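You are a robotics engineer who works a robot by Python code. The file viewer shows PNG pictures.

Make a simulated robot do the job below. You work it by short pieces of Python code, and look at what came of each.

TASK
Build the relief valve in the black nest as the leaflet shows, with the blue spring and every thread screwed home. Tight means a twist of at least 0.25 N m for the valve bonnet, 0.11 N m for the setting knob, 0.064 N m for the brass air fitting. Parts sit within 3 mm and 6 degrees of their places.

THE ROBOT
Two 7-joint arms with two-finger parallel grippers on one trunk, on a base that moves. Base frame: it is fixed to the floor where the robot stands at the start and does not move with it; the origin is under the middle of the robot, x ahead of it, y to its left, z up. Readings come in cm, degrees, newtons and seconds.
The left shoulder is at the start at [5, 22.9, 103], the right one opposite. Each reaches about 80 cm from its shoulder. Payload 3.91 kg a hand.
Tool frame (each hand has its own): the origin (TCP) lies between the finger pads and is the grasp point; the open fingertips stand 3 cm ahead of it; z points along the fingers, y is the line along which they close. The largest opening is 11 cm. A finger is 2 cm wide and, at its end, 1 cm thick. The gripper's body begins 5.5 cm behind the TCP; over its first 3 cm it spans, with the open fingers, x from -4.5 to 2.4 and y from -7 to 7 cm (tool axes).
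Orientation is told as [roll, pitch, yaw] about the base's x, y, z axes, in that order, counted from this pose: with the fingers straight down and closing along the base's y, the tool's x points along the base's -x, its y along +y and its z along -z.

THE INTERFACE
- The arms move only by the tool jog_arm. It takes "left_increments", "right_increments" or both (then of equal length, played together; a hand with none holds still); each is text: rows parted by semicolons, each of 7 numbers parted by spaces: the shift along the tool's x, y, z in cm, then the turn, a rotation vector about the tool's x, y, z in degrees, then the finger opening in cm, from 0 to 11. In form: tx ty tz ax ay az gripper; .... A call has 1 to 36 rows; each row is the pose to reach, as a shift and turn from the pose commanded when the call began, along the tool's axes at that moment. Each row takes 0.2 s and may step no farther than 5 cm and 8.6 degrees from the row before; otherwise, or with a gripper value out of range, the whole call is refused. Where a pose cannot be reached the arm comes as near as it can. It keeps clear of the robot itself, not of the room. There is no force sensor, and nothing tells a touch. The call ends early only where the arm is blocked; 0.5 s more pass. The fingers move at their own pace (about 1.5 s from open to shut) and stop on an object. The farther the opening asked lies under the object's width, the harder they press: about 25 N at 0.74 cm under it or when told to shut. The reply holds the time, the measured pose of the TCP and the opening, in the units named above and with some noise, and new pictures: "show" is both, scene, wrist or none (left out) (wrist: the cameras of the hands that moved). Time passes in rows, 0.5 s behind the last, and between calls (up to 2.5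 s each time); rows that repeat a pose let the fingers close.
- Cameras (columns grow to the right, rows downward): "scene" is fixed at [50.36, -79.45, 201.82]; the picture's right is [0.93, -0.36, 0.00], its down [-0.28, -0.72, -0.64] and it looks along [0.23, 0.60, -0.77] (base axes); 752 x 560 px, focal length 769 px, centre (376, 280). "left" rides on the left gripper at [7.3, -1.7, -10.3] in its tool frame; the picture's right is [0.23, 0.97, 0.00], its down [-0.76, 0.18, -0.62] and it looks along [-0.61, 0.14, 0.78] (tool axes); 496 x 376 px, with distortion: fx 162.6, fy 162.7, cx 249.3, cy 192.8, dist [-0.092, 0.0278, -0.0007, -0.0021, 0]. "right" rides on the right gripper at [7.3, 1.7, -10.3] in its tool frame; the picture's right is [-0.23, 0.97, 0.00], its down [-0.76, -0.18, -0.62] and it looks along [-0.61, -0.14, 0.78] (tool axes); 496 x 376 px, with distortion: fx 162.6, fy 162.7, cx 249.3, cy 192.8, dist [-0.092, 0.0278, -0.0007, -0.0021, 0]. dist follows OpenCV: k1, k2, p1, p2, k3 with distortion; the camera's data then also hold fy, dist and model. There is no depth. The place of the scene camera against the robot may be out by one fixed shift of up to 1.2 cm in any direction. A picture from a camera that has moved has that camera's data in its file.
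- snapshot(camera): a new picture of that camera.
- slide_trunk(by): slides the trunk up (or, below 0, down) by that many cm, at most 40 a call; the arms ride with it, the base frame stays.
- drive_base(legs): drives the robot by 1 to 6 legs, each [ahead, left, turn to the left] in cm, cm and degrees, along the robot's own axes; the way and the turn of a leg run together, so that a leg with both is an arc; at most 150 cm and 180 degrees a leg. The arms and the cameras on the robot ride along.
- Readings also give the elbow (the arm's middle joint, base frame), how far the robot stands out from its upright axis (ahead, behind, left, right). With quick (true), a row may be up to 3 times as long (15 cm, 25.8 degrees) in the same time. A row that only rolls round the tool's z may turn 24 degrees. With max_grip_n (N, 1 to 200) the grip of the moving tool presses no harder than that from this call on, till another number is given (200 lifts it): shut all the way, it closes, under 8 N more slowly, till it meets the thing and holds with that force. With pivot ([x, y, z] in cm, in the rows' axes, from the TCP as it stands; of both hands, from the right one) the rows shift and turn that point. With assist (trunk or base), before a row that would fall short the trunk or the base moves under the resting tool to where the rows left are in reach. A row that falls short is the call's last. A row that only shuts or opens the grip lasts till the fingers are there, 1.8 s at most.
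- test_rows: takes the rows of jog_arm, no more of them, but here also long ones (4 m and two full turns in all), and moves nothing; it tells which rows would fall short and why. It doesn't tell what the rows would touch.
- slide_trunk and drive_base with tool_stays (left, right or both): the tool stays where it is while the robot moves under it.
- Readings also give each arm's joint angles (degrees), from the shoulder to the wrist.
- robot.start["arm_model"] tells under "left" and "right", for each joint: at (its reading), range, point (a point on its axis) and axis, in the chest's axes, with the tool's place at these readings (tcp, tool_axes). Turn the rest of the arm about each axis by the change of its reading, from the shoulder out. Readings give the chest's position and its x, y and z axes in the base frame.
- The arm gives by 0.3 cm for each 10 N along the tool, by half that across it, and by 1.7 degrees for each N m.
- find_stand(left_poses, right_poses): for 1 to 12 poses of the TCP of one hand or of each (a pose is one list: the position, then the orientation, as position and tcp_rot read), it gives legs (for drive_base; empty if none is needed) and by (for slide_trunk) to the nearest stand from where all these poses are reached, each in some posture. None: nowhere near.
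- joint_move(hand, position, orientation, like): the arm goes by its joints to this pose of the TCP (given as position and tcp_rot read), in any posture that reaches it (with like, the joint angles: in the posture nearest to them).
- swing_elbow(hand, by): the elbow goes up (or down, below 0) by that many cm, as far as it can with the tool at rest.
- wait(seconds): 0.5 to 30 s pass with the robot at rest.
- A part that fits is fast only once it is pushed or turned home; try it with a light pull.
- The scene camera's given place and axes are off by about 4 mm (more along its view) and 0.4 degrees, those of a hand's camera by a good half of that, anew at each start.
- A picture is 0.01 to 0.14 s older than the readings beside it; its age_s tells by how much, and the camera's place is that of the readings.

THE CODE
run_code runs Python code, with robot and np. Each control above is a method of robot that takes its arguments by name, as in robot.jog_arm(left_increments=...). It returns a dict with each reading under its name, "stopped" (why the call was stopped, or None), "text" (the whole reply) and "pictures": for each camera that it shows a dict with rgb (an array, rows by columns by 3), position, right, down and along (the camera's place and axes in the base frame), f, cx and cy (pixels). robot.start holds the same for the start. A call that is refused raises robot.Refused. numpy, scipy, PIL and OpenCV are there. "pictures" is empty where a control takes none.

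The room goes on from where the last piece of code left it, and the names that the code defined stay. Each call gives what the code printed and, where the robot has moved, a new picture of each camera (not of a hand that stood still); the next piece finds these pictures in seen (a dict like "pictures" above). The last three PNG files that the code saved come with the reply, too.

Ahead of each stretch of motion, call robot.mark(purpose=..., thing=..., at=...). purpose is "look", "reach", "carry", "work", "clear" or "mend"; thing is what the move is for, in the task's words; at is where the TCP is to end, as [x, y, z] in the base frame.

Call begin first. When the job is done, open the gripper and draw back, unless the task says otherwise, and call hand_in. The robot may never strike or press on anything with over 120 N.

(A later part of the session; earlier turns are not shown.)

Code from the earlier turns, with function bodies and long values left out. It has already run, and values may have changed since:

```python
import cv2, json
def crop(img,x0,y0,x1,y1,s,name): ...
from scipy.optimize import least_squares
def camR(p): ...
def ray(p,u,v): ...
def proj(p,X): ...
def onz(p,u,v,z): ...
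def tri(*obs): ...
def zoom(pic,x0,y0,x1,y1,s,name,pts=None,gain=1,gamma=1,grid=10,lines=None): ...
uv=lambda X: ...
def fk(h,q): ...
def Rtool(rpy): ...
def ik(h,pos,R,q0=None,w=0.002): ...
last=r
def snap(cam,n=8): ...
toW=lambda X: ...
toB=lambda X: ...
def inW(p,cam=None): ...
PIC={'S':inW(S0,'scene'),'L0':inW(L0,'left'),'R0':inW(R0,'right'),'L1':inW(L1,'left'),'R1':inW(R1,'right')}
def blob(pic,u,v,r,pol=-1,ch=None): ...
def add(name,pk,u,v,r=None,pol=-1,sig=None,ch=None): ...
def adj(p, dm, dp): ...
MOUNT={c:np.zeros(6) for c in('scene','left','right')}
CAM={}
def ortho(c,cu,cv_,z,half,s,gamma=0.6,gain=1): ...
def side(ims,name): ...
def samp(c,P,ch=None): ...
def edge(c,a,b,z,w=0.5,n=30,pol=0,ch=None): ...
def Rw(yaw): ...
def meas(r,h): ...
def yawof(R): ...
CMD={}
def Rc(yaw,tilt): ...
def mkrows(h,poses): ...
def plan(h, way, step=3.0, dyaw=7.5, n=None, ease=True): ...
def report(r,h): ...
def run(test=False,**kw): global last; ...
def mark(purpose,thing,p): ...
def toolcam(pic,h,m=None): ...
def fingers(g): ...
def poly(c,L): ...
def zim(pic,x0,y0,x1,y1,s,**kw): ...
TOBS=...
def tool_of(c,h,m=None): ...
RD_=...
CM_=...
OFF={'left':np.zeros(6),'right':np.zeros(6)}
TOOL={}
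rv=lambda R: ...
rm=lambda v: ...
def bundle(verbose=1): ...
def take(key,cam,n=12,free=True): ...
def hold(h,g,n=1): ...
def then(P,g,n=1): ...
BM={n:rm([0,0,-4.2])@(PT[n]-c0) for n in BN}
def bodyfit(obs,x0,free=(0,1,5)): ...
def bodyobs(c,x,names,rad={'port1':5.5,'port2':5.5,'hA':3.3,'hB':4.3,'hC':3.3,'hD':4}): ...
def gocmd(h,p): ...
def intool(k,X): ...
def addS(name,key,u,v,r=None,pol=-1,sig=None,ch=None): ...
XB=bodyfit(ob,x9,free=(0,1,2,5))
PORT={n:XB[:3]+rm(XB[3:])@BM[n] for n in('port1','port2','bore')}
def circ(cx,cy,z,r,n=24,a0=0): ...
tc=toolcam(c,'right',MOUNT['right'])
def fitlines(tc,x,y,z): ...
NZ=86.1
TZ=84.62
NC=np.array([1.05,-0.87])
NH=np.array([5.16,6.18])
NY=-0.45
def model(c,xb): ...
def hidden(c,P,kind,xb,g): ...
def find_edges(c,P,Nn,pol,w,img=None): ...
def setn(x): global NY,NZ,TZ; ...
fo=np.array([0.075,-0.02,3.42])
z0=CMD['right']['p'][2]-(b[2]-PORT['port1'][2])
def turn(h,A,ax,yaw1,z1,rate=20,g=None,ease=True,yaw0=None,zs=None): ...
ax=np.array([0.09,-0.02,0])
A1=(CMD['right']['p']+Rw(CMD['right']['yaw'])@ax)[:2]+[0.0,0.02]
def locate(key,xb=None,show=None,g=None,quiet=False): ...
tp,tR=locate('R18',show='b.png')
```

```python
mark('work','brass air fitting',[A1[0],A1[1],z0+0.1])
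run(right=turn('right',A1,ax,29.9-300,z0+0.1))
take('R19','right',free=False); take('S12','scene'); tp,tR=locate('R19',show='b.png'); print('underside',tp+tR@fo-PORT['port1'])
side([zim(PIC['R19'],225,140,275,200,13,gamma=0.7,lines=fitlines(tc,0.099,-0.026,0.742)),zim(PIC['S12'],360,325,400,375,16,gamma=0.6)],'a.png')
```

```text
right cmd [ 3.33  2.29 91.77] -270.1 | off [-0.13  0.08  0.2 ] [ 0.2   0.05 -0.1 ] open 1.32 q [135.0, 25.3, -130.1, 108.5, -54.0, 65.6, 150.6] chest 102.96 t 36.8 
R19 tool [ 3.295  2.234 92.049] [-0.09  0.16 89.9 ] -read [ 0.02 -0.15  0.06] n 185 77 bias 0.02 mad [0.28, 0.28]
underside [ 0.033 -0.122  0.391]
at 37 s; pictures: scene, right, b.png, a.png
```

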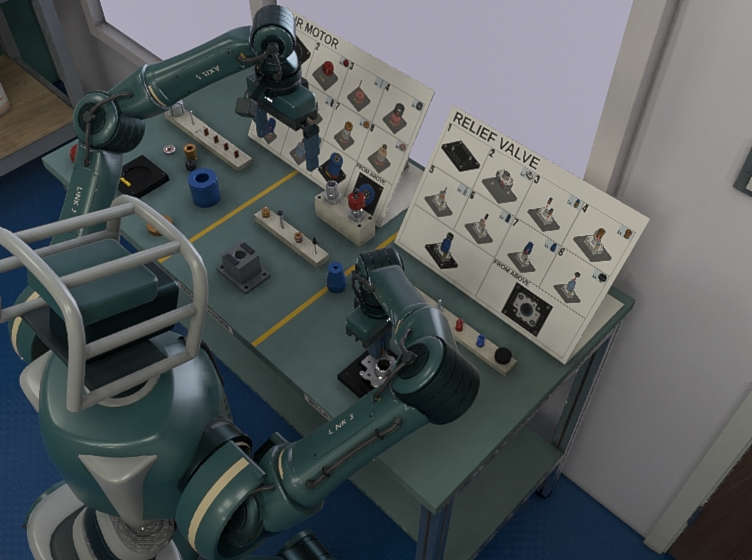

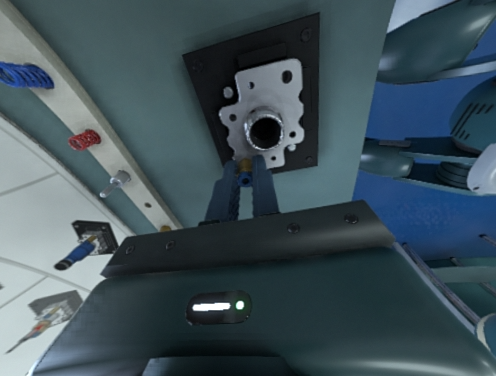

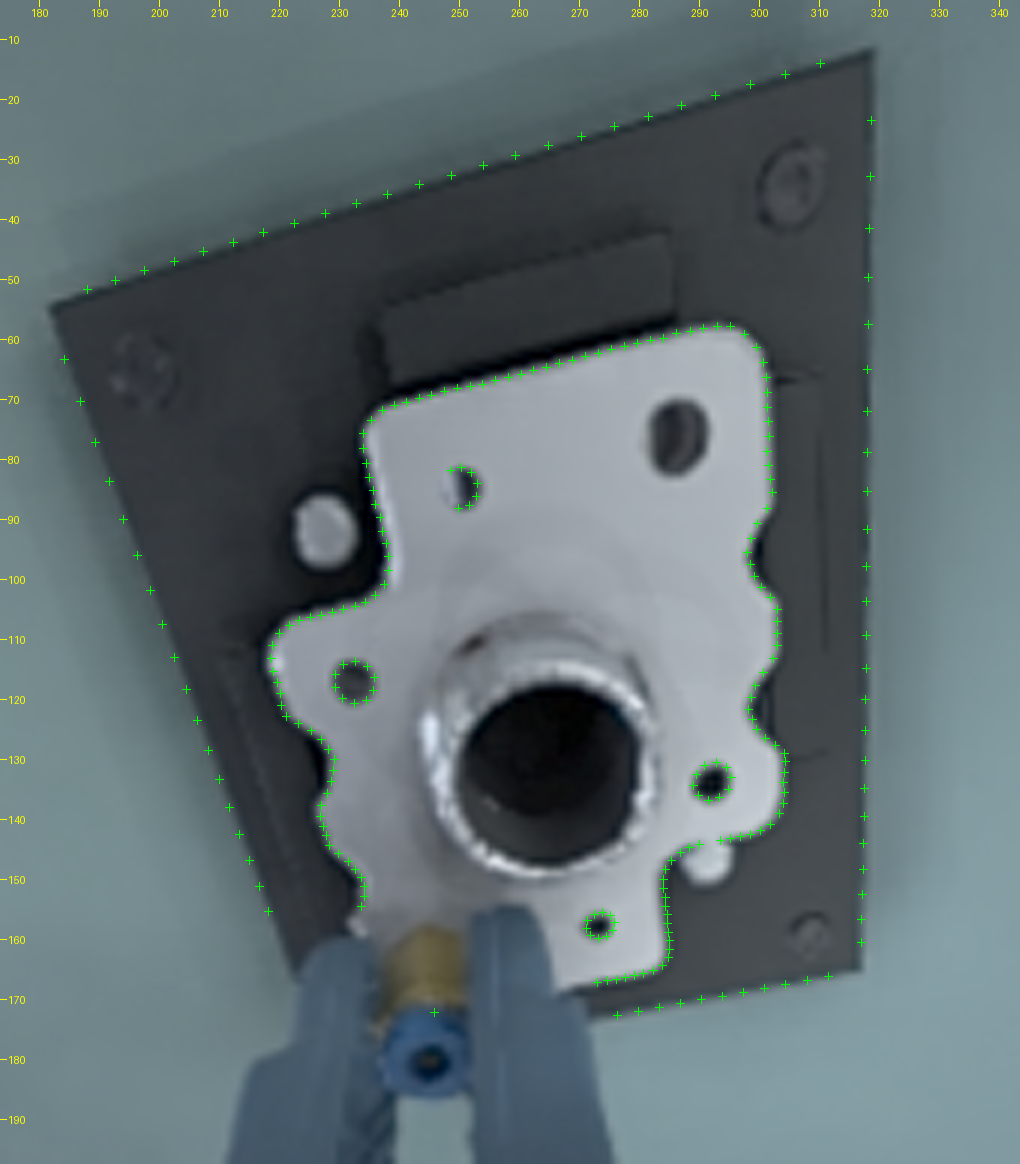

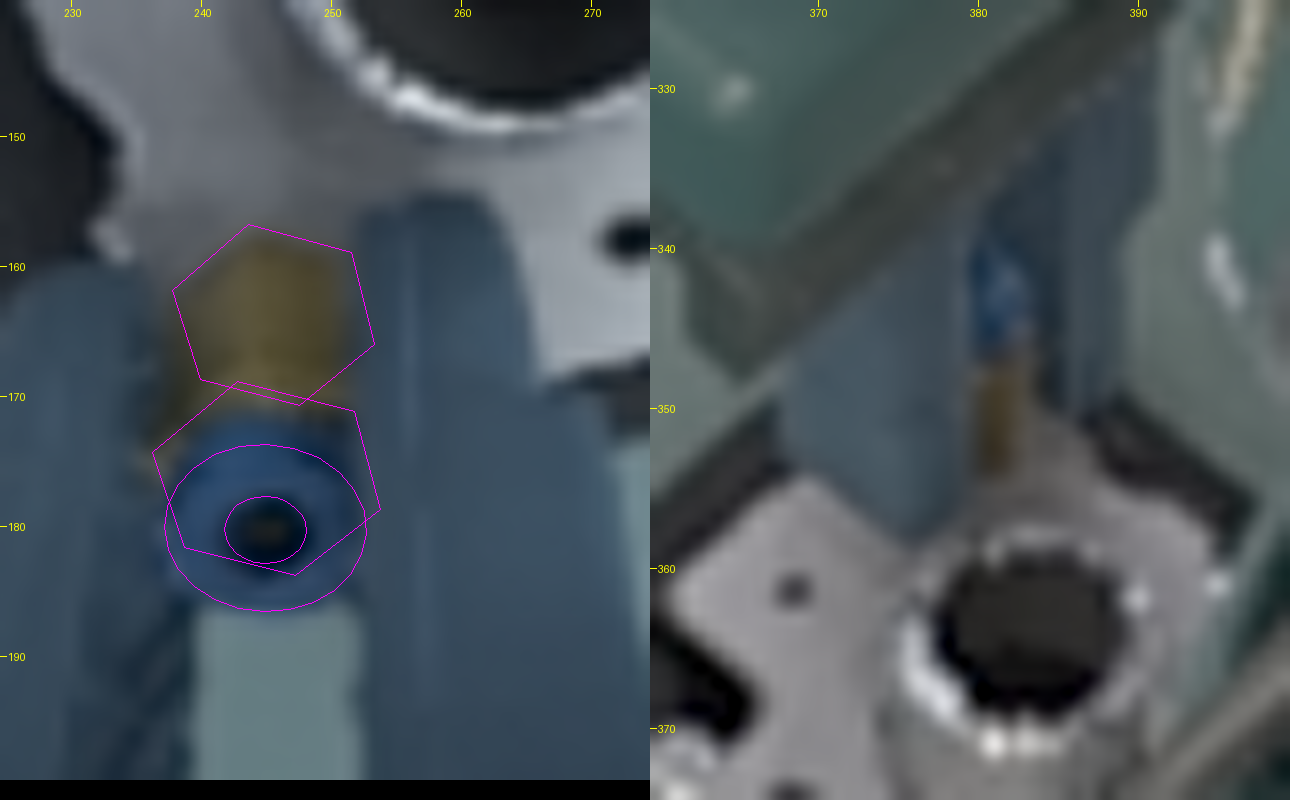

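```python
def calib(keys,h='right',gs=None,bodyz=None):
    global NZ,TZ,NY
    D=[]
    for k in keys:
        c=CAM[k]; g=(gs or {}).get(k,1.3); P,Nn,pol,kind=model(c,XB); ok=~hidden(c,P,kind,XB+[0,0,1.4*(k=='R8'),0,0,0],g)
        if k in('R4','R8','R1'): ok&=kind==1
        ix=np.where(ok)[0]; E,n,st,ins=find_edges(c,P[ix],Nn[ix],pol[ix],2.0); o=ins&(st>6); ix=ix[o]
        D.append((k,ix,E[o],n[o],pol[ix]*(kind[ix]==0),tool_of(PIC[k],h)))
    n0=np.r_[NC,NH,NY,NZ,TZ]; m0=MOUNT[h].copy(); nk=len(keys)
    def f(x):
        m=x[:6]; off=x[6:12]; setn(x[12:19]); bz=x[19]; r=[]; tc=toolcam(PIC['R0'],h,m)
        for i,(k,ix,E,n,pb,T0) in enumerate(D):
            y=x[20+10*i:30+10*i]; p=T0[0]+y[:3]; R=rm(y[3:6])@T0[1]; q=dict(PIC[k]); q['position']=p+R@tc['position']; q['right'],q['down'],q['along']=camR(tc)@R.T
            xb=XB+[y[6]+NC[0]-n0[0],y[7]+NC[1]-n0[1],bz,0,0,y[8]]
            e=((proj(q,model(q,xb)[0][ix])-E)*n).sum(1)+y[9]*pb; r.append(np.sign(e)*np.sqrt(np.log1p((e/0.4)**2))*0.7)
            r+=[y[:3]/.07,y[3:6]/.1,(p-RD_[k][0])/.07,rv(R@RD_[k][1].T)/.1,y[6:10]/[.05,.05,.6,.3]]
            if k in CM_: r+=[(p-CM_[k][0]-off[:3])/.05,(rv(R@CM_[k][1].T)-off[3:])/.12]
            f.out[k]=(p,R,xb)
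        r.append(((proj(tc,[a[0] for a in TOBS[h]])-np.array([a[1:] for a in TOBS[h]]))/.5).ravel())
        r+=[(m-m0)/[.06,.06,.06,.15,.15,.15],(off-OFF[h])/.1,(x[12:19]-n0)/[.1,.1,.03,.03,.2,.06,.1],[bz/.06]]
        return np.concatenate(r)
    f.out={}
    s=least_squares(f,np.r_[m0,OFF[h],n0,0,np.zeros(10*nk)],max_nfev=12); f(s.x); x=s.x; setn(n0)
    print('mount',x[:6],'was',m0,'off',x[6:12],'\nnest',x[12:19],'was',n0,'bz',x[19])
    for k in keys:
        p,R,xb=f.out[k]; pt=xb[:3]+rm(xb[3:])@BM['port1']; print(k,p,yawof(R).round(2),'body',xb[[0,1,5]],'port in tool',R.T@(pt-p))
    return x,f.out
xc,oc=calib(['R4','R8','R13','R14','R15','R16','R17','R18','R19'],gs={'R4':7.2,'R8':2.8})
```

```text
mount [ 0.345 -0.142  0.219  0.274  0.132  0.091] was [ 0.352 -0.141  0.24   0.36   0.192  0.067] off [-0.088  0.171  0.061  0.209  0.141  0.039] 
nest [ 1.033 -0.791  5.184  6.179 -0.533 86.192 84.857] was [ 1.092 -0.854  5.199  6.194 -0.522 86.104 84.778] bz 0.026956560009062498
R4 [ 1.073 -0.686 91.921] [ 0.08  0.1  -0.34] body [ 1.021 -0.756 -0.185] port in tool [-2.143  3.028  3.657]
R8 [ 1.126 -0.806 92.948] [ 0.05  0.08 -0.68] body [ 1.021 -0.756 -0.185] port in tool [-2.071  3.162  4.682]
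R13 [ 3.247  2.301 93.921] [-0.03  0.2  29.81] body [ 1.04  -0.764 -0.079] port in tool [-0.029  0.032  5.655]
R14 [ 3.392  2.485 92.391] [-0.06  0.13 29.71] body [ 1.034 -0.763 -0.154] port in tool [ 0.2   -0.056  4.127]
R15 [ 3.358  2.307 92.588] [ 0.02  0.32 29.72] body [ 1.034 -0.762 -0.17 ] port in tool [0.068 0.076 4.324]
R16 [ 3.362  2.467 92.409] [-0.08  0.18 29.74] body [ 1.031 -0.759 -0.166] port in tool [ 0.162 -0.048  4.144]
R17 [ 3.317  2.258 92.107] [ -0.1   -0.15 -90.07] body [ 1.089 -0.755 -0.221] port in tool [ 0.086 -0.012  3.841]
R18 [ 3.206  2.31  92.049] [ -0.07  -0.   149.62] body [ 1.02  -0.732 -0.946] port in tool [ 0.043 -0.043  3.784]
R19 [ 3.294  2.322 92.054] [-0.01  0.1  89.81] body [ 1.074 -0.774 -0.68 ] port in tool [ 0.018 -0.013  3.789]
at 37 s; pictures: none, as the robot has not moved
```

```python
sh=np.array([0.059,-0.063,-0.04]); MOUNT['right']=xc[:6].copy(); OFF['right']=xc[6:12]+np.r_[sh,0,0,0]
setn(xc[12:19]+[sh[0],sh[1],0,0,0,sh[2],sh[2]]); XB=np.array([1.09,-0.83,88.225,0,0,-0.5])
def locate(key,show=None,g=None,quiet=False,upd=True):
    global XB
    h=PIC[key]['cam']; c0=adj(PIC[key],MOUNT[h],np.zeros(6)); tc=toolcam(c0,h,MOUNT[h]); p0,R0_=tool_of(c0,h,MOUNT[h]); x=np.zeros(10)
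    p0=(p0+RD_[key][0])/2+sh; R0_=rm(rv(RD_[key][1]@R0_.T)/2)@R0_
    g=last[h+'_opening'] if g is None else g; Rt=camR(tc); X0=XB.copy()
    def cam(x):
        q=dict(c0); R=rm(x[3:6])@R0_; q['position']=p0+x[:3]+R@tc['position']; q['right'],q['down'],q['along']=Rt@R.T; return q
    bx=lambda x:X0+[x[7],x[8],0,0,0,x[9]]
    for w in(4,2.5,1.5):
        c=cam(x); P,Nn,pol,kind=model(c,bx(x)); ix=np.where(~hidden(c,P,kind,bx(x),g))[0]
        E,n,st,ins=find_edges(c,P[ix],Nn[ix],pol[ix],w); ok=ins&(st>6); ix,E,n=ix[ok],E[ok],n[ok]; pb=pol[ix]*(kind[ix]==0)
        def f(y):
            q=cam(y); r=((proj(q,model(q,bx(y))[0][ix])-E)*n).sum(1)+y[6]*pb; f.r=r; r=np.sign(r)*np.sqrt(np.log1p((r/0.4)**2))*0.7
            return np.r_[r,y[:3]/0.07,y[3:6]/0.08,y[6]/0.3,y[7:]/[.05,.05,.6]]
        x=least_squares(f,x).x
    f(x); c=cam(x); CAM[key]=c; TOOL[key]=(p0+x[:3],rm(x[3:6])@R0_); xb=bx(x); kd=kind[ix]
    if upd: XB=xb
    for n_ in('port1','port2','bore'): PORT[n_]=xb[:3]+rm(xb[3:])@BM[n_]
    if not quiet: print(key,'tool',TOOL[key][0],yawof(TOOL[key][1]).round(2),'-read',x[:3].round(2),'body',xb[[0,1,5]].round(2),'n',(kd==0).sum(),(kd==1).sum(),'mad',[float(np.round(np.median(abs(f.r[kd==k])),2)) for k in(0,1) if (kd==k).any()])
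    if show:
        lo=np.clip(E.min(0)-10,0,None).astype(int); hi=np.minimum(E.max(0)+25,[496,376]).astype(int); zoom(c,lo[0],lo[1],hi[0],hi[1],6,show,gamma=0.6,pts=proj(c,model(c,xb)[0][ix]))
    return TOOL[key]
for k in('R16','R19'): locate(k); print(intool(k,PORT['port1']))
A1=PORT['port1'][:2]-OFF['right'][:2]; print(A1,OFF['right'])
def rewind(h,A,yaw1,zdown,lift,gopen,gwide,ax=np.zeros(3)):
    c=CMD[h]; tl=c['tilt']; y0=c['yaw']; pos=lambda y,z:np.r_[A[:2],z]-Rw(y)@np.r_[ax[:2],0]
    P=[(pos(y0,zdown),y0,gopen,tl)]*2
    if lift>0: P.append((pos(y0+3,zdown+lift),y0+3,gwide,tl)); y0+=3
    n=int(np.ceil(abs(yaw1-y0)/23.5))
    for y in np.linspace(y0,yaw1,n+1)[1:]: P.append((pos(y,zdown+lift),y,gwide,tl))
    if lift>0: P+=[(pos(yaw1,zdown+lift*0.4),yaw1,gwide,tl),(pos(yaw1,zdown),yaw1,gwide,tl)]
    return P
zd=92.02
P=rewind('right',A1,29.9,zd,1.45,2.2,2.2)
mark('work','brass air fitting',[A1[0],A1[1],zd])
run(right=P)
take('R20','right'); take('S13','scene'); locate('R20'); print(intool('R20',PORT['port1']))
tc=toolcam(PIC['R20'],'right',MOUNT['right']); o=intool('R20',PORT['port1'])
side([zim(PIC['R20'],225,140,275,200,13,gamma=0.7,lines=fitlines(tc,o[0],o[1],o[2]-0.36-2.68)),zim(PIC['S13'],360,325,400,375,16,gamma=0.6)],'a.png')
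```

```text
R16 tool [ 3.423  2.403 92.365] [-0.08  0.19 29.74] -read [ 0.04 -0.   -0.04] body [ 1.09 -0.82 -0.17] n 180 79 mad [0.15, 0.1]
[ 0.163 -0.049  4.141]
R19 tool [ 3.353  2.259 92.017] [-0.01  0.09 89.81] -read [ 0.02 -0.06  0.07] body [ 1.14 -0.84 -0.69] n 186 77 mad [0.18, 0.1]
[ 0.017 -0.015  3.792]
[3.398 2.128] [-0.029  0.108  0.021  0.209  0.141  0.039]
right cmd [ 3.4   2.13 92.02] 29.9 | off [-0.28  0.25  0.02] [0.03 0.12 0.  ] open 2.24 q [106.3, 35.9, -94.5, 108.8, -76.0, 90.9, -137.7] chest 103.05 t 40.8 
R20 tool [ 3.243  2.198 92.035] [-0.25  0.15 29.93] -read [ 0.01 -0.06 -0.02] body [ 1.12 -0.82 -0.82] n 172 76 mad [0.15, 0.1]
[-0.133  0.003  3.81 ]
at 41 s; pictures: scene, right, a.png
```

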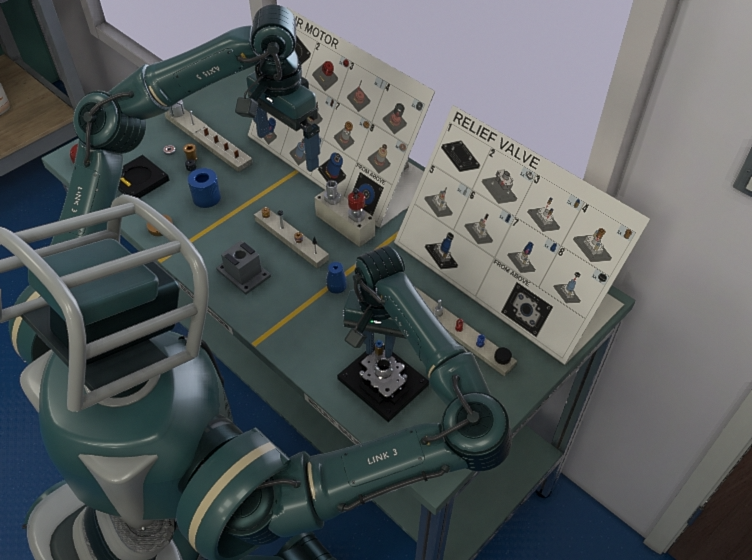

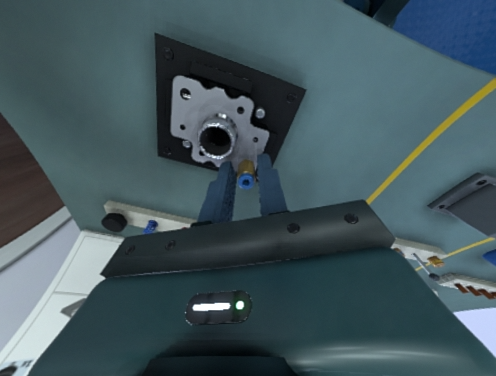

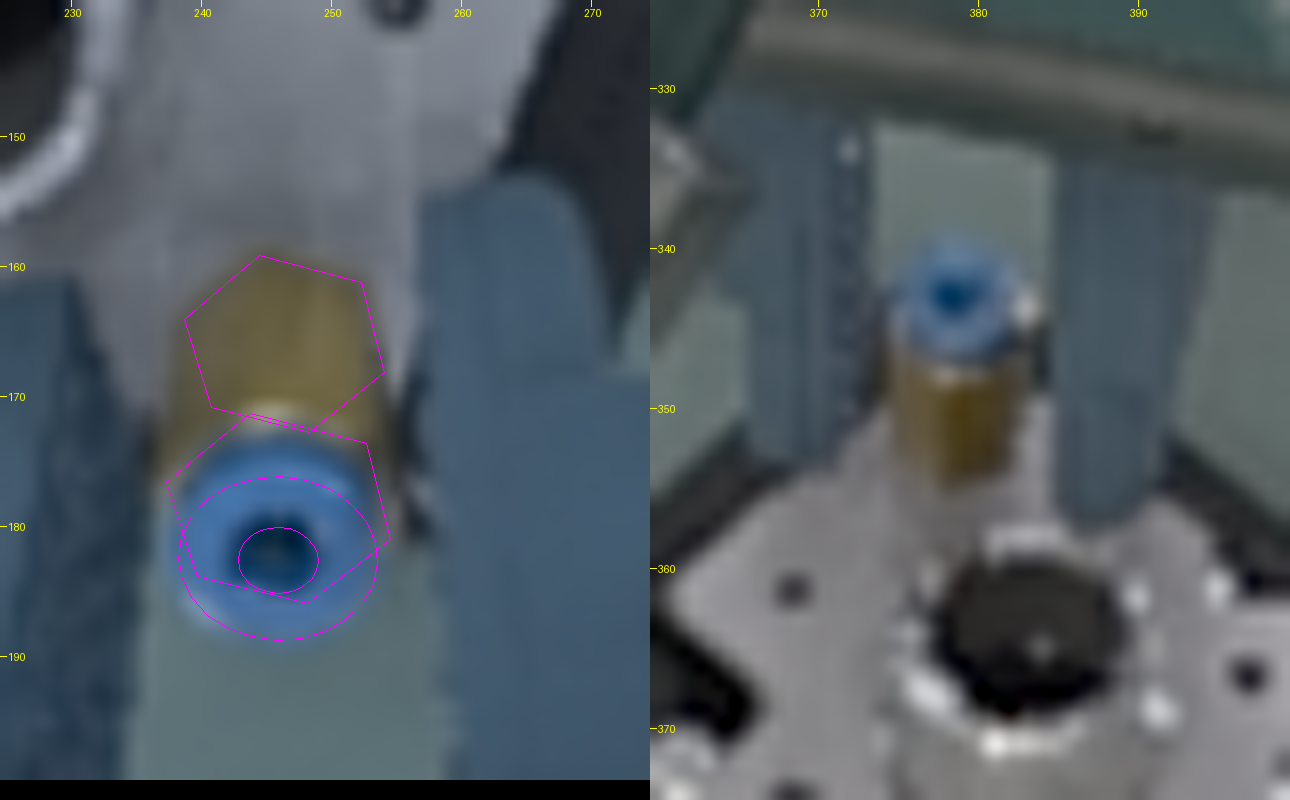

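```python
def axis_z(c,u,v,A):
    o,d=ray(c,u,v); t=((np.array(A[:2])-o[:2])@d[:2])/(d[:2]@d[:2]); X=o+t*d; return X[2],np.linalg.norm(X[:2]-A[:2])
def ringfit(c,u,v,r,ch=(-1,0,1),pol=1):
    return blob(c,u,v,r,pol,ch)
def fitgap(key,port,guess=0.3,skey=None):
    c=CAM[key]; A=PORT[port]; p=proj(c,A+[0,0,2.68+guess])[0]; u,v=blob(c,*p,4.2,-1,[0.3,0.6,0.1]); z,e=axis_z(c,u,v,A); out=[z-A[2]-2.68,e]
    print('gap wrist %.2f (side err %.2f)'%tuple(out),(round(u,2),round(v,2)),end=' ')
    if skey:
        s=dict(CAM['S']); s['f32']=PIC[skey]['f32']; p=proj(s,A+[0,0,2.68+guess])[0]; u,v=blob(s,*p,2.2,-1,[0.5,0.5,0]); z,e=axis_z(s,u,v,A); print('scene %.2f (%.2f)'%(z-A[2]-2.68,e),(round(u,2),round(v,2)),end='')
    print()
fitgap('R20','port1',0.3,'S13')
A1=CMD['right']['p'][:2]+(PORT['port1']-TOOL['R20'][0])[:2]*0.8; print(A1)
ax=np.zeros(3)
P=[(np.r_[A1,zd],29.9,2.2,CMD['right']['tilt']),(np.r_[A1,zd],29.9,0,CMD['right']['tilt'])]
mark('work','brass air fitting',[A1[0],A1[1],zd-0.15])
run(right=P)
take('R21','right',free=False); locate('R21'); fitgap('R21','port1')
run(right=turn('right',A1,ax,29.9-180,zd-0.15))
take('R22','right',free=False); locate('R22'); fitgap('R22','port1'); print(intool('R22',PORT['port1']))
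side([zim(PIC[k],225,140,275,200,13,gamma=0.7) for k in('R21','R22')],'a.png')
```

```text
gap wrist 0.27 (side err 0.01) (245.64, 181.93) scene 0.25 (0.08) (378.63, 343.04)
[3.489 2.167]
right cmd [ 3.49  2.17 92.02] 29.9 | off [-0.2   0.27 -0.01] [-0.02  0.21 -0.  ] open 1.36 q [106.2, 35.7, -94.5, 108.2, -76.0, 90.9, -137.9] chest 103.05 t 41.9 
R21 tool [ 3.43   2.295 92.03 ] [-0.19  0.22 29.92] -read [ 0.05 -0.04  0.01] body [ 1.11 -0.83 -0.75] n 174 79 mad [0.15, 0.1]
gap wrist 0.28 (side err 0.01) (245.24, 179.87) 
right cmd [ 3.49  2.17 91.87] -150.1 | off [-0.32  0.03  0.12] [ 0.22  0.58 -0.  ] open 1.36 q [118.8, 33.6, -109.9, 108.3, -67.6, 80.5, 38.5] chest 103.05 t 44.3 
R22 tool [ 3.328  2.176 91.948] [  -0.24   -0.5  -150.02] -read [ 0.07  0.04 -0.03] body [ 1.12 -0.8  -1.17] n 89 55 mad [0.21, 0.1]
gap wrist 0.10 (side err 0.14) (243.05, 179.24) 
[ 0.113 -0.031  3.722]
at 44 s; pictures: scene, right, a.png
```

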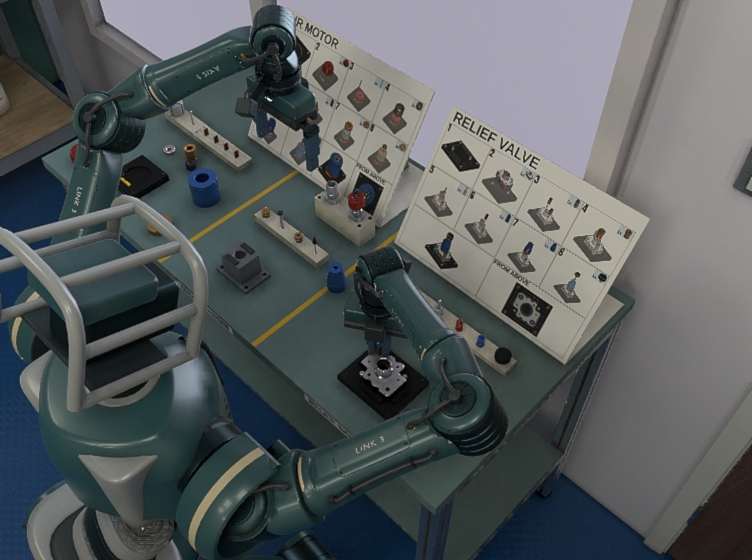

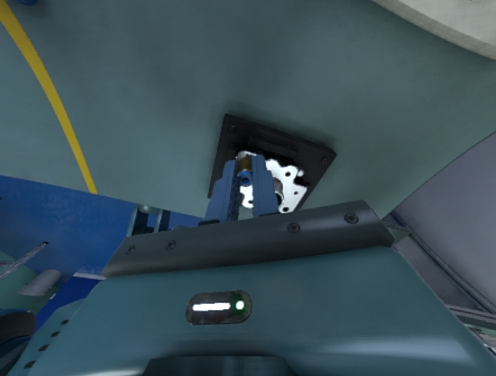

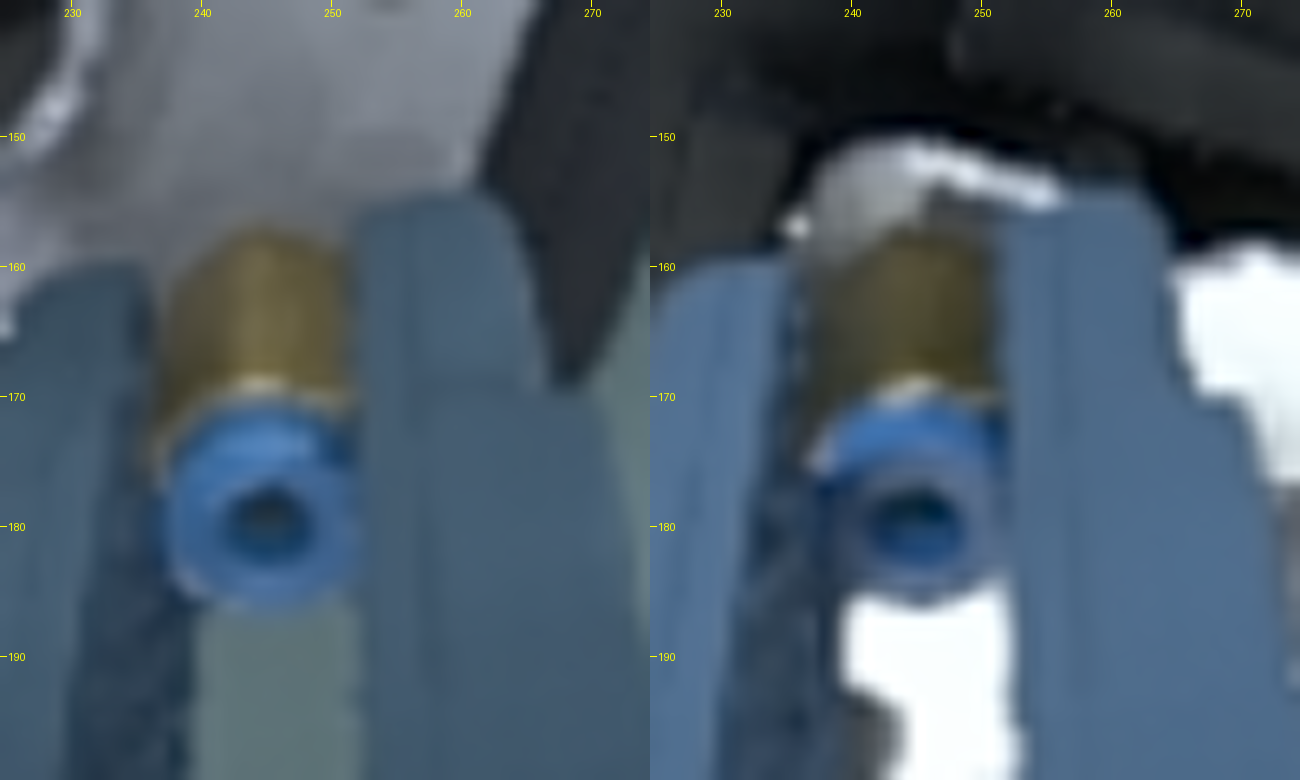

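```python
mark('work','brass air fitting',[A1[0],A1[1],zd-0.2])
run(right=turn('right',A1,ax,29.9-300,zd-0.2))
take('R23','right',free=False); locate('R23'); fitgap('R23','port1',0.15); print(intool('R23',PORT['port1']))
side([zim(PIC[k],225,140,275,200,13,gamma=0.7) for k in('R19','R23')],'a.png')
```

```text
right cmd [ 3.49  2.17 91.82] -270.1 | off [-0.09  0.1   0.13] [0.   0.15 0.1 ] open 1.36 q [131.9, 27.6, -126.1, 108.6, -57.6, 68.5, 152.7] chest 103.1 t 46.3 
R23 tool [ 3.372  2.238 91.933] [-0.02  0.29 90.02] -read [-0.03  0.03  0.01] body [ 1.16 -0.9  -0.55] n 186 78 mad [0.16, 0.1]
gap wrist 0.25 (side err 0.01) (245.07, 180.71) 
[ 0.045 -0.013  3.708]
at 46 s; pictures: scene, right, a.png
```

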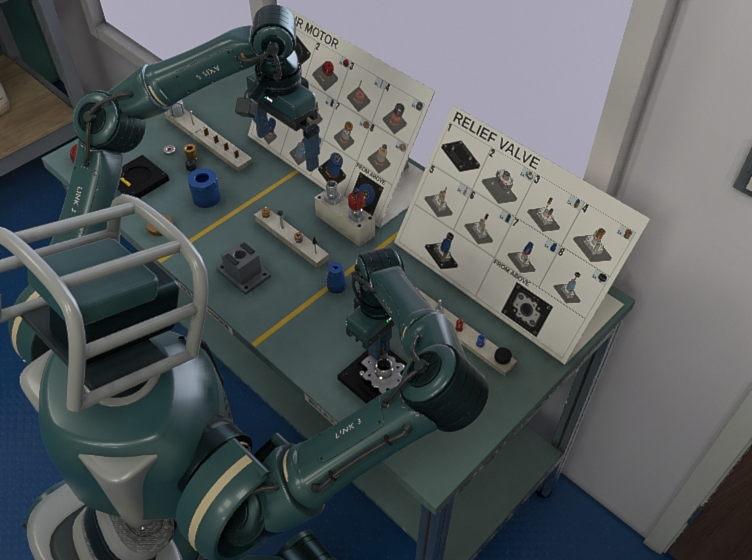

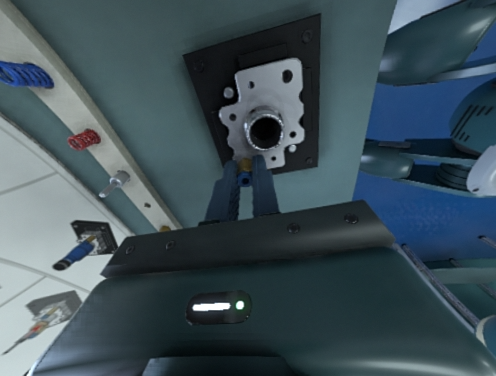

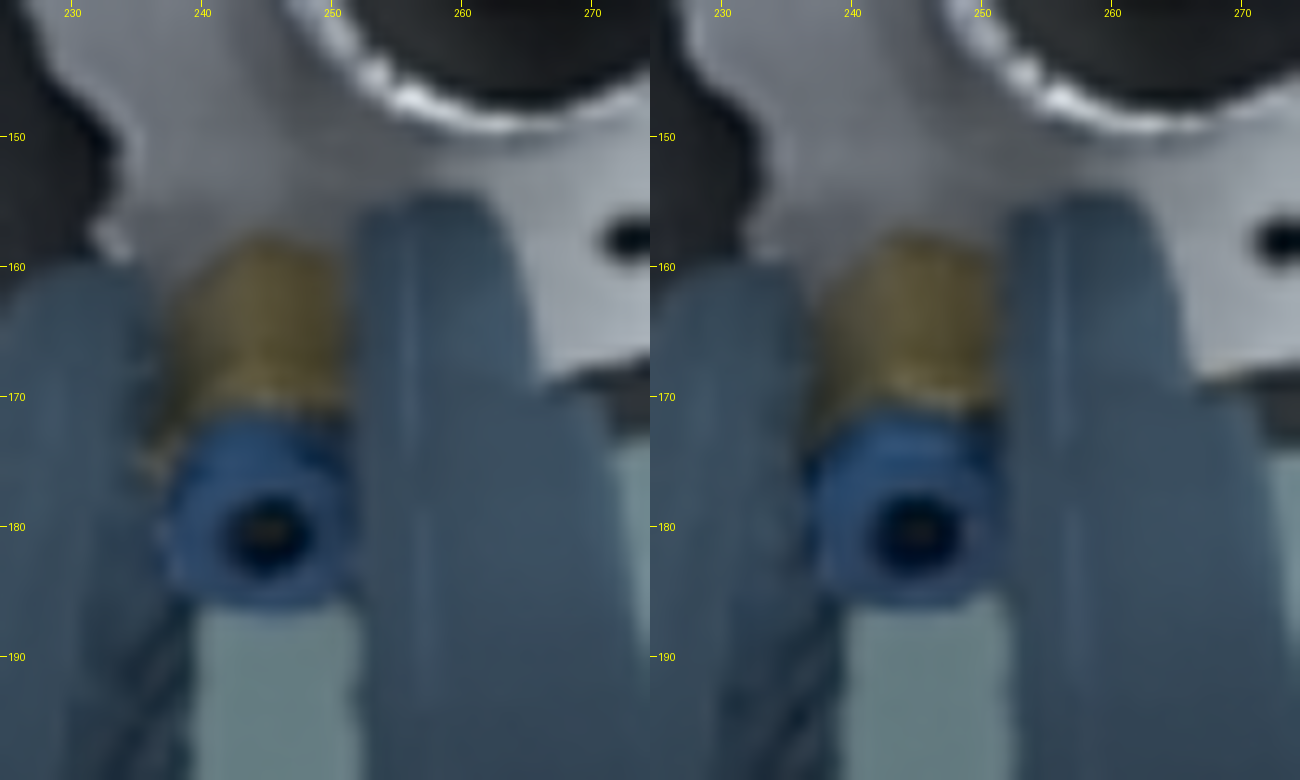

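```python
OFF['right'][:3]=[-0.055,0.11,0.01]
A1=np.array([3.42,2.12]); zd=91.93
def stroke(h,A,zd,key,port,guess,dz=0.12,deg=300,y0=29.9,lift=1.45,go=True):
    P=rewind(h,A,y0,zd,lift,2.2,2.2)
    run(right=P)
    take(key,'right'); take('S'+key,'scene'); locate(key); fitgap(key,port,guess,'S'+key)
    if go:
        run(right=hold(h,0)+turn(h,A,np.zeros(3),y0-deg,zd-dz,g=0))
        take(key+'e','right',free=False); locate(key+'e'); fitgap(key+'e',port,guess-0.08)
mark('work','brass air fitting',[A1[0],A1[1],zd-0.1])
stroke('right',A1,zd,'R24','port1',0.18)
side([zim(PIC[k],225,140,275,200,13,gamma=0.7) for k in('R24','R24e')],'a.png')
```

```text
right cmd [ 3.42  2.12 91.93] 29.9 | off [-0.02  0.12  0.09] [0.03 0.12 0.1 ] open 2.23 q [104.4, 36.0, -92.8, 108.4, -77.2, 92.0, -137.8] chest 103.22 t 50.3 
R24 tool [ 3.438  2.146 91.949] [-0.19  0.21 29.99] -read [-0.04 -0.04  0.  ] body [ 1.13 -0.89 -0.54] n 172 76 mad [0.12, 0.11]
gap wrist 0.22 (side err 0.01) (246.43, 180.27) scene 0.23 (0.11) (378.71, 343.34)
right cmd [ 3.42  2.12 91.81] -270.1 | off [-0.13  0.21  0.17] [0.3  0.15 0.1 ] open 1.31 q [128.5, 29.8, -121.7, 108.5, -60.5, 71.8, 154.5] chest 102.88 t 54.7 
R24e tool [ 3.359  2.222 91.941] [ 0.11 -0.04 90.03] -read [-0.02 -0.06  0.  ] body [ 1.14 -0.88 -0.8 ] n 183 77 mad [0.21, 0.1]
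gap wrist 0.10 (side err 0.03) (245.58, 179.84)
at 55 s; pictures: scene, a.png
```

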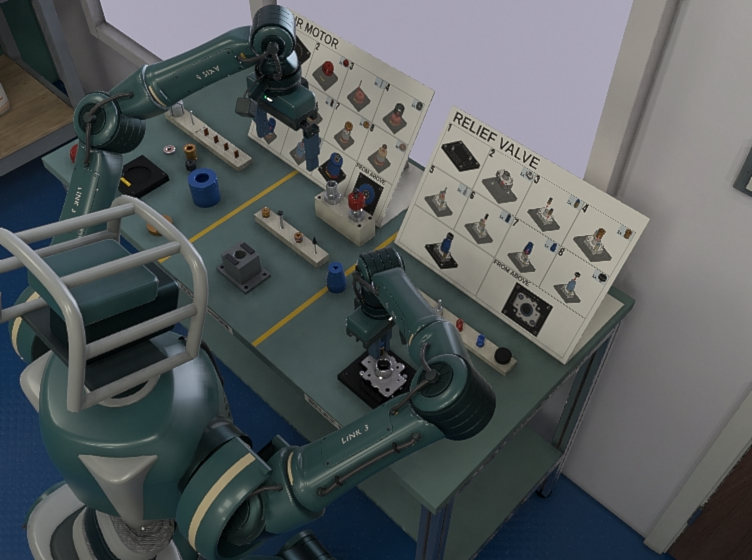

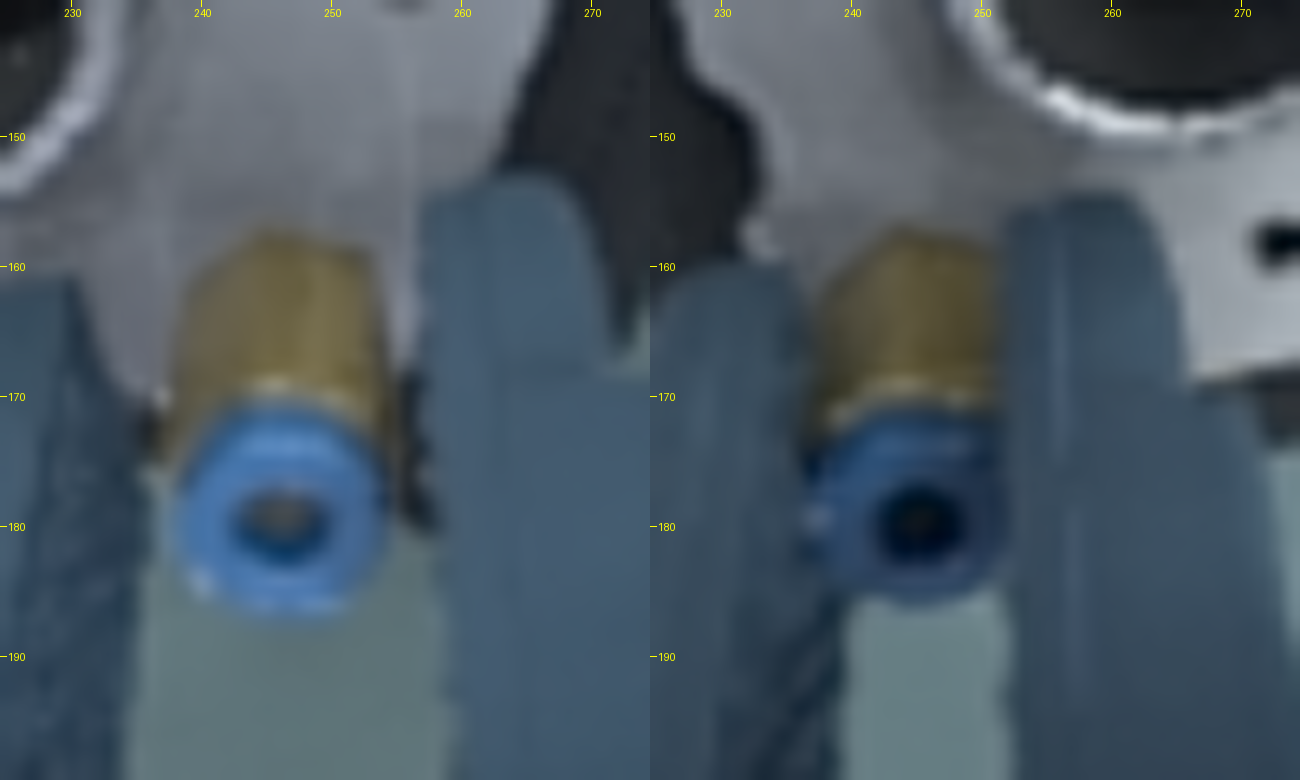

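```python
def shift(a,b,box,ch=None,mask=None):
    x0,y0,x1,y1=box; A=(a['f32'].mean(2) if ch is None else a['f32']@np.array(ch,np.float32)).astype(np.float32); Bm=(b['f32'].mean(2) if ch is None else b['f32']@np.array(ch,np.float32)).astype(np.float32)
    A=cv2.GaussianBlur(A,(0,0),0.7); Bm=cv2.GaussianBlur(Bm,(0,0),0.7)
    X,Y=np.meshgrid(np.arange(x0,x1,dtype=np.float32),np.arange(y0,y1,dtype=np.float32)); T=A[y0:y1,x0:x1]
    from scipy.ndimage import map_coordinates
    def f(d): return (map_coordinates(Bm,[Y+d[1],X+d[0]],order=3,prefilter=True)*d[2]+d[3]-T).ravel()
    best=min(([dx,dy] for dx in range(-3,4) for dy in range(-3,4)),key=lambda d:np.std(Bm[y0+d[1]:y1+d[1],x0+d[0]:x1+d[0]]-T))
    return least_squares(f,[*best,1,0],loss='soft_l1',f_scale=5,diff_step=1e-2,x_scale=[1,1,.1,10]).x[:2]
for k in('R23','R24e'):
    print(k,'fit',shift(PIC['R19'],PIC[k],(239,154,251,188),ch=[-1,0,1]),'hA',shift(PIC['R19'],PIC[k],(268,152,279,163)),'edge',shift(PIC['R19'],PIC[k],(222,138,238,156)),'far',shift(PIC['R19'],PIC[k],(230,65,300,90)))
print('R24','fit',shift(PIC['R20'],PIC['R24'],(237,156,255,190),ch=[-1,0,1]),'hA',shift(PIC['R20'],PIC['R24'],(250,134,262,146)),'edge',shift(PIC['R20'],PIC['R24'],(200,150,225,168)))
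print('scene fit',shift(PIC['S13'],PIC['SR24'],(374,338,384,357),ch=[-1,0,1]),'body',shift(PIC['S13'],PIC['SR24'],(358,358,376,378)))
side([zim(PIC[k],368,332,392,362,22,gamma=0.6,grid=5) for k in('S13','SR24')],'a.png')
```

```text
R23 fit [-0.053 -0.343] hA [0.107 0.188] edge [-0.164 -0.028] far [ 0.077 -0.487]
R24e fit [-0.03  -0.578] hA [-0.019  0.317] edge [0.    0.201] far [ 0.467 -0.163]
R24 fit [ 0.363 -2.153] hA [ 0.636 -1.901] edge [-0.045 -1.25 ]
scene fit [0.448 0.559] body [0.215 0.209]
at 55 s; pictures: a.png
```

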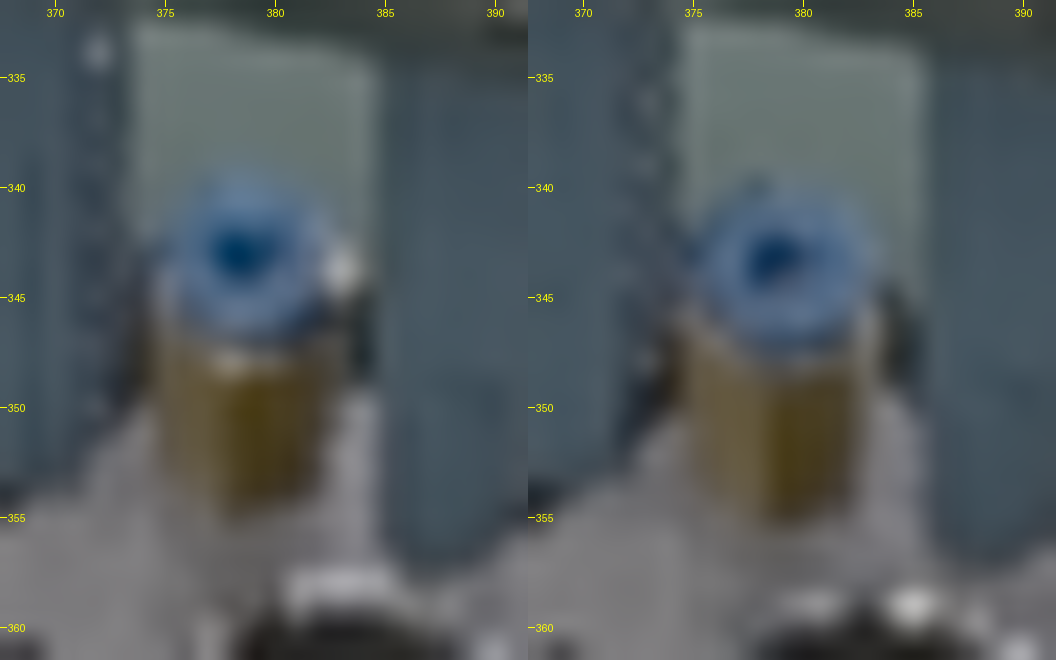

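```python
zd=91.86
mark('work','brass air fitting',[A1[0],A1[1],zd-0.1])
stroke('right',A1,zd,'R25','port1',0.12,dz=0.05,deg=150)
print('scene fit',shift(PIC['S13'],PIC['SR25'],(374,338,384,357),ch=[-1,0,1]),'body',shift(PIC['S13'],PIC['SR25'],(358,358,376,378)))
side([zim(PIC[k],225,140,275,200,13,gamma=0.7) for k in('R25','R25e')],'a.png')
```

```text
right cmd [ 3.42  2.12 91.86] 29.9 | off [-0.07  0.14  0.09] [ 0.44  0.01 -0.2 ] open 2.23 q [103.0, 36.2, -90.7, 108.6, -77.8, 93.2, -137.1] chest 102.91 t 59.0 
R25 tool [ 3.386  2.169 91.989] [ 0.05 -0.1  29.72] -read [ 0.02 -0.05  0.06] body [ 1.11 -0.87 -0.88] n 171 75 mad [0.15, 0.1]
gap wrist 0.13 (side err 0.01) (246.01, 179.75) scene 0.10 (0.01) (379.22, 343.74)
right cmd [ 3.42  2.12 91.81] -120.1 | off [-0.2   0.16  0.07] [ 0.14  0.37 -0.3 ] open 1.33 q [112.2, 35.2, -102.0, 108.5, -72.3, 85.8, 11.0] chest 102.97 t 62.1 
R25e tool [ 3.383  2.199 91.872] [  -0.16   -0.25 -120.39] -read [ 0.09 -0.01  0.05] body [ 1.08 -0.81 -0.95] n 20 36 mad [0.16, 0.1]
gap wrist 0.01 (side err 0.04) (245.13, 179.96) 
scene fit [0.053 0.807] body [0.109 0.11 ]
at 62 s; pictures: scene, right, a.png
```

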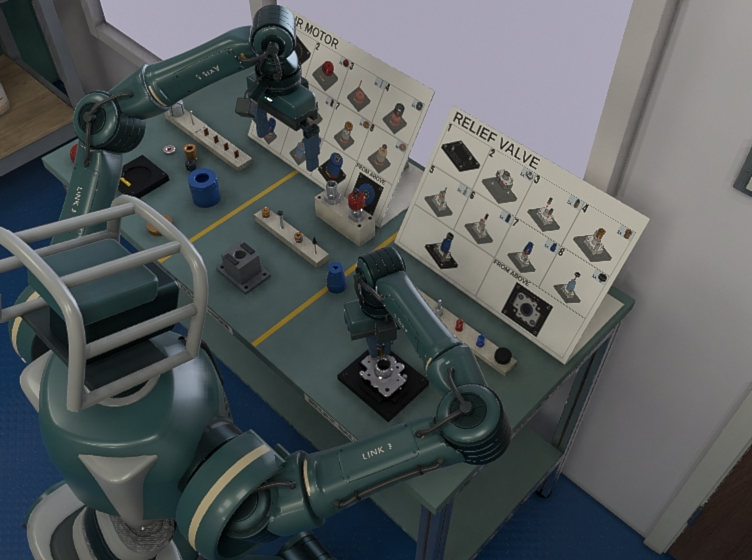

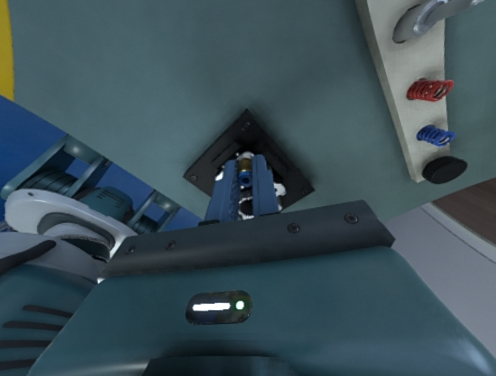

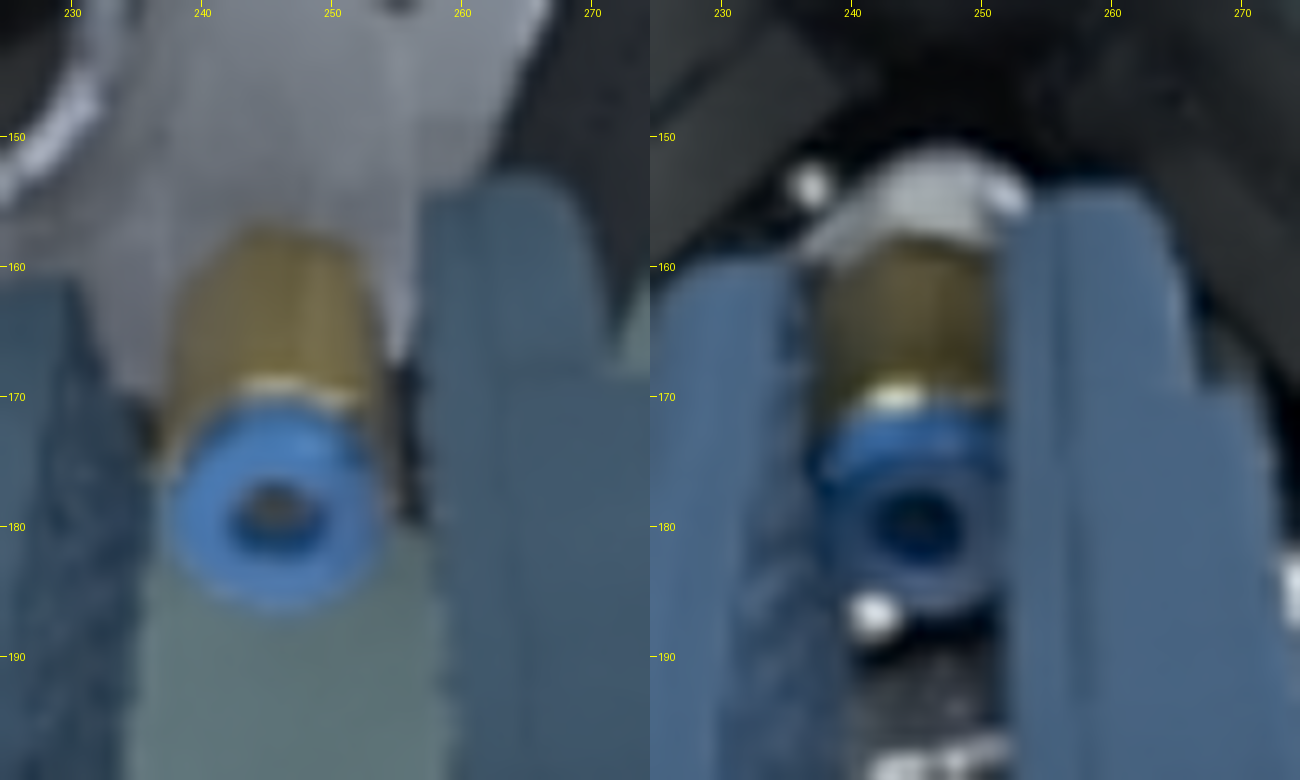

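```python
mark('work','brass air fitting',[A1[0],A1[1],zd-0.1])
run(right=turn('right',A1,ax,29.9-300,zd-0.1))
take('R26','right',free=False); locate('R26'); fitgap('R26','port1',0.05)
for k in('R26',):
    print(k,'fit',shift(PIC['R19'],PIC[k],(239,154,251,188),ch=[-1,0,1]),'hA',shift(PIC['R19'],PIC[k],(268,152,279,163)),'edge',shift(PIC['R19'],PIC[k],(222,138,238,156)))
side([zim(PIC[k],225,140,275,200,13,gamma=0.7) for k in('R24e','R26')],'a.png')
```

```text
right cmd [ 3.42  2.12 91.76] -270.1 | off [-0.19  0.12  0.08] [-0.1   0.25 -0.2 ] open 1.52 q [125.1, 31.2, -117.9, 108.6, -63.6, 74.8, 156.4] chest 103.1 t 64.4 
R26 tool [ 3.362  2.09  91.849] [ 0.19  0.39 89.76] -read [ 0.07 -0.08  0.02] body [ 1.12 -0.87 -1.12] n 180 77 mad [0.2, 0.1]
gap wrist 0.09 (side err 0.02) (245.78, 181.84) 
R26 fit [0.493 0.985] hA [0.356 2.349] edge [0.026 1.753]
at 64 s; pictures: scene, right, a.png
```

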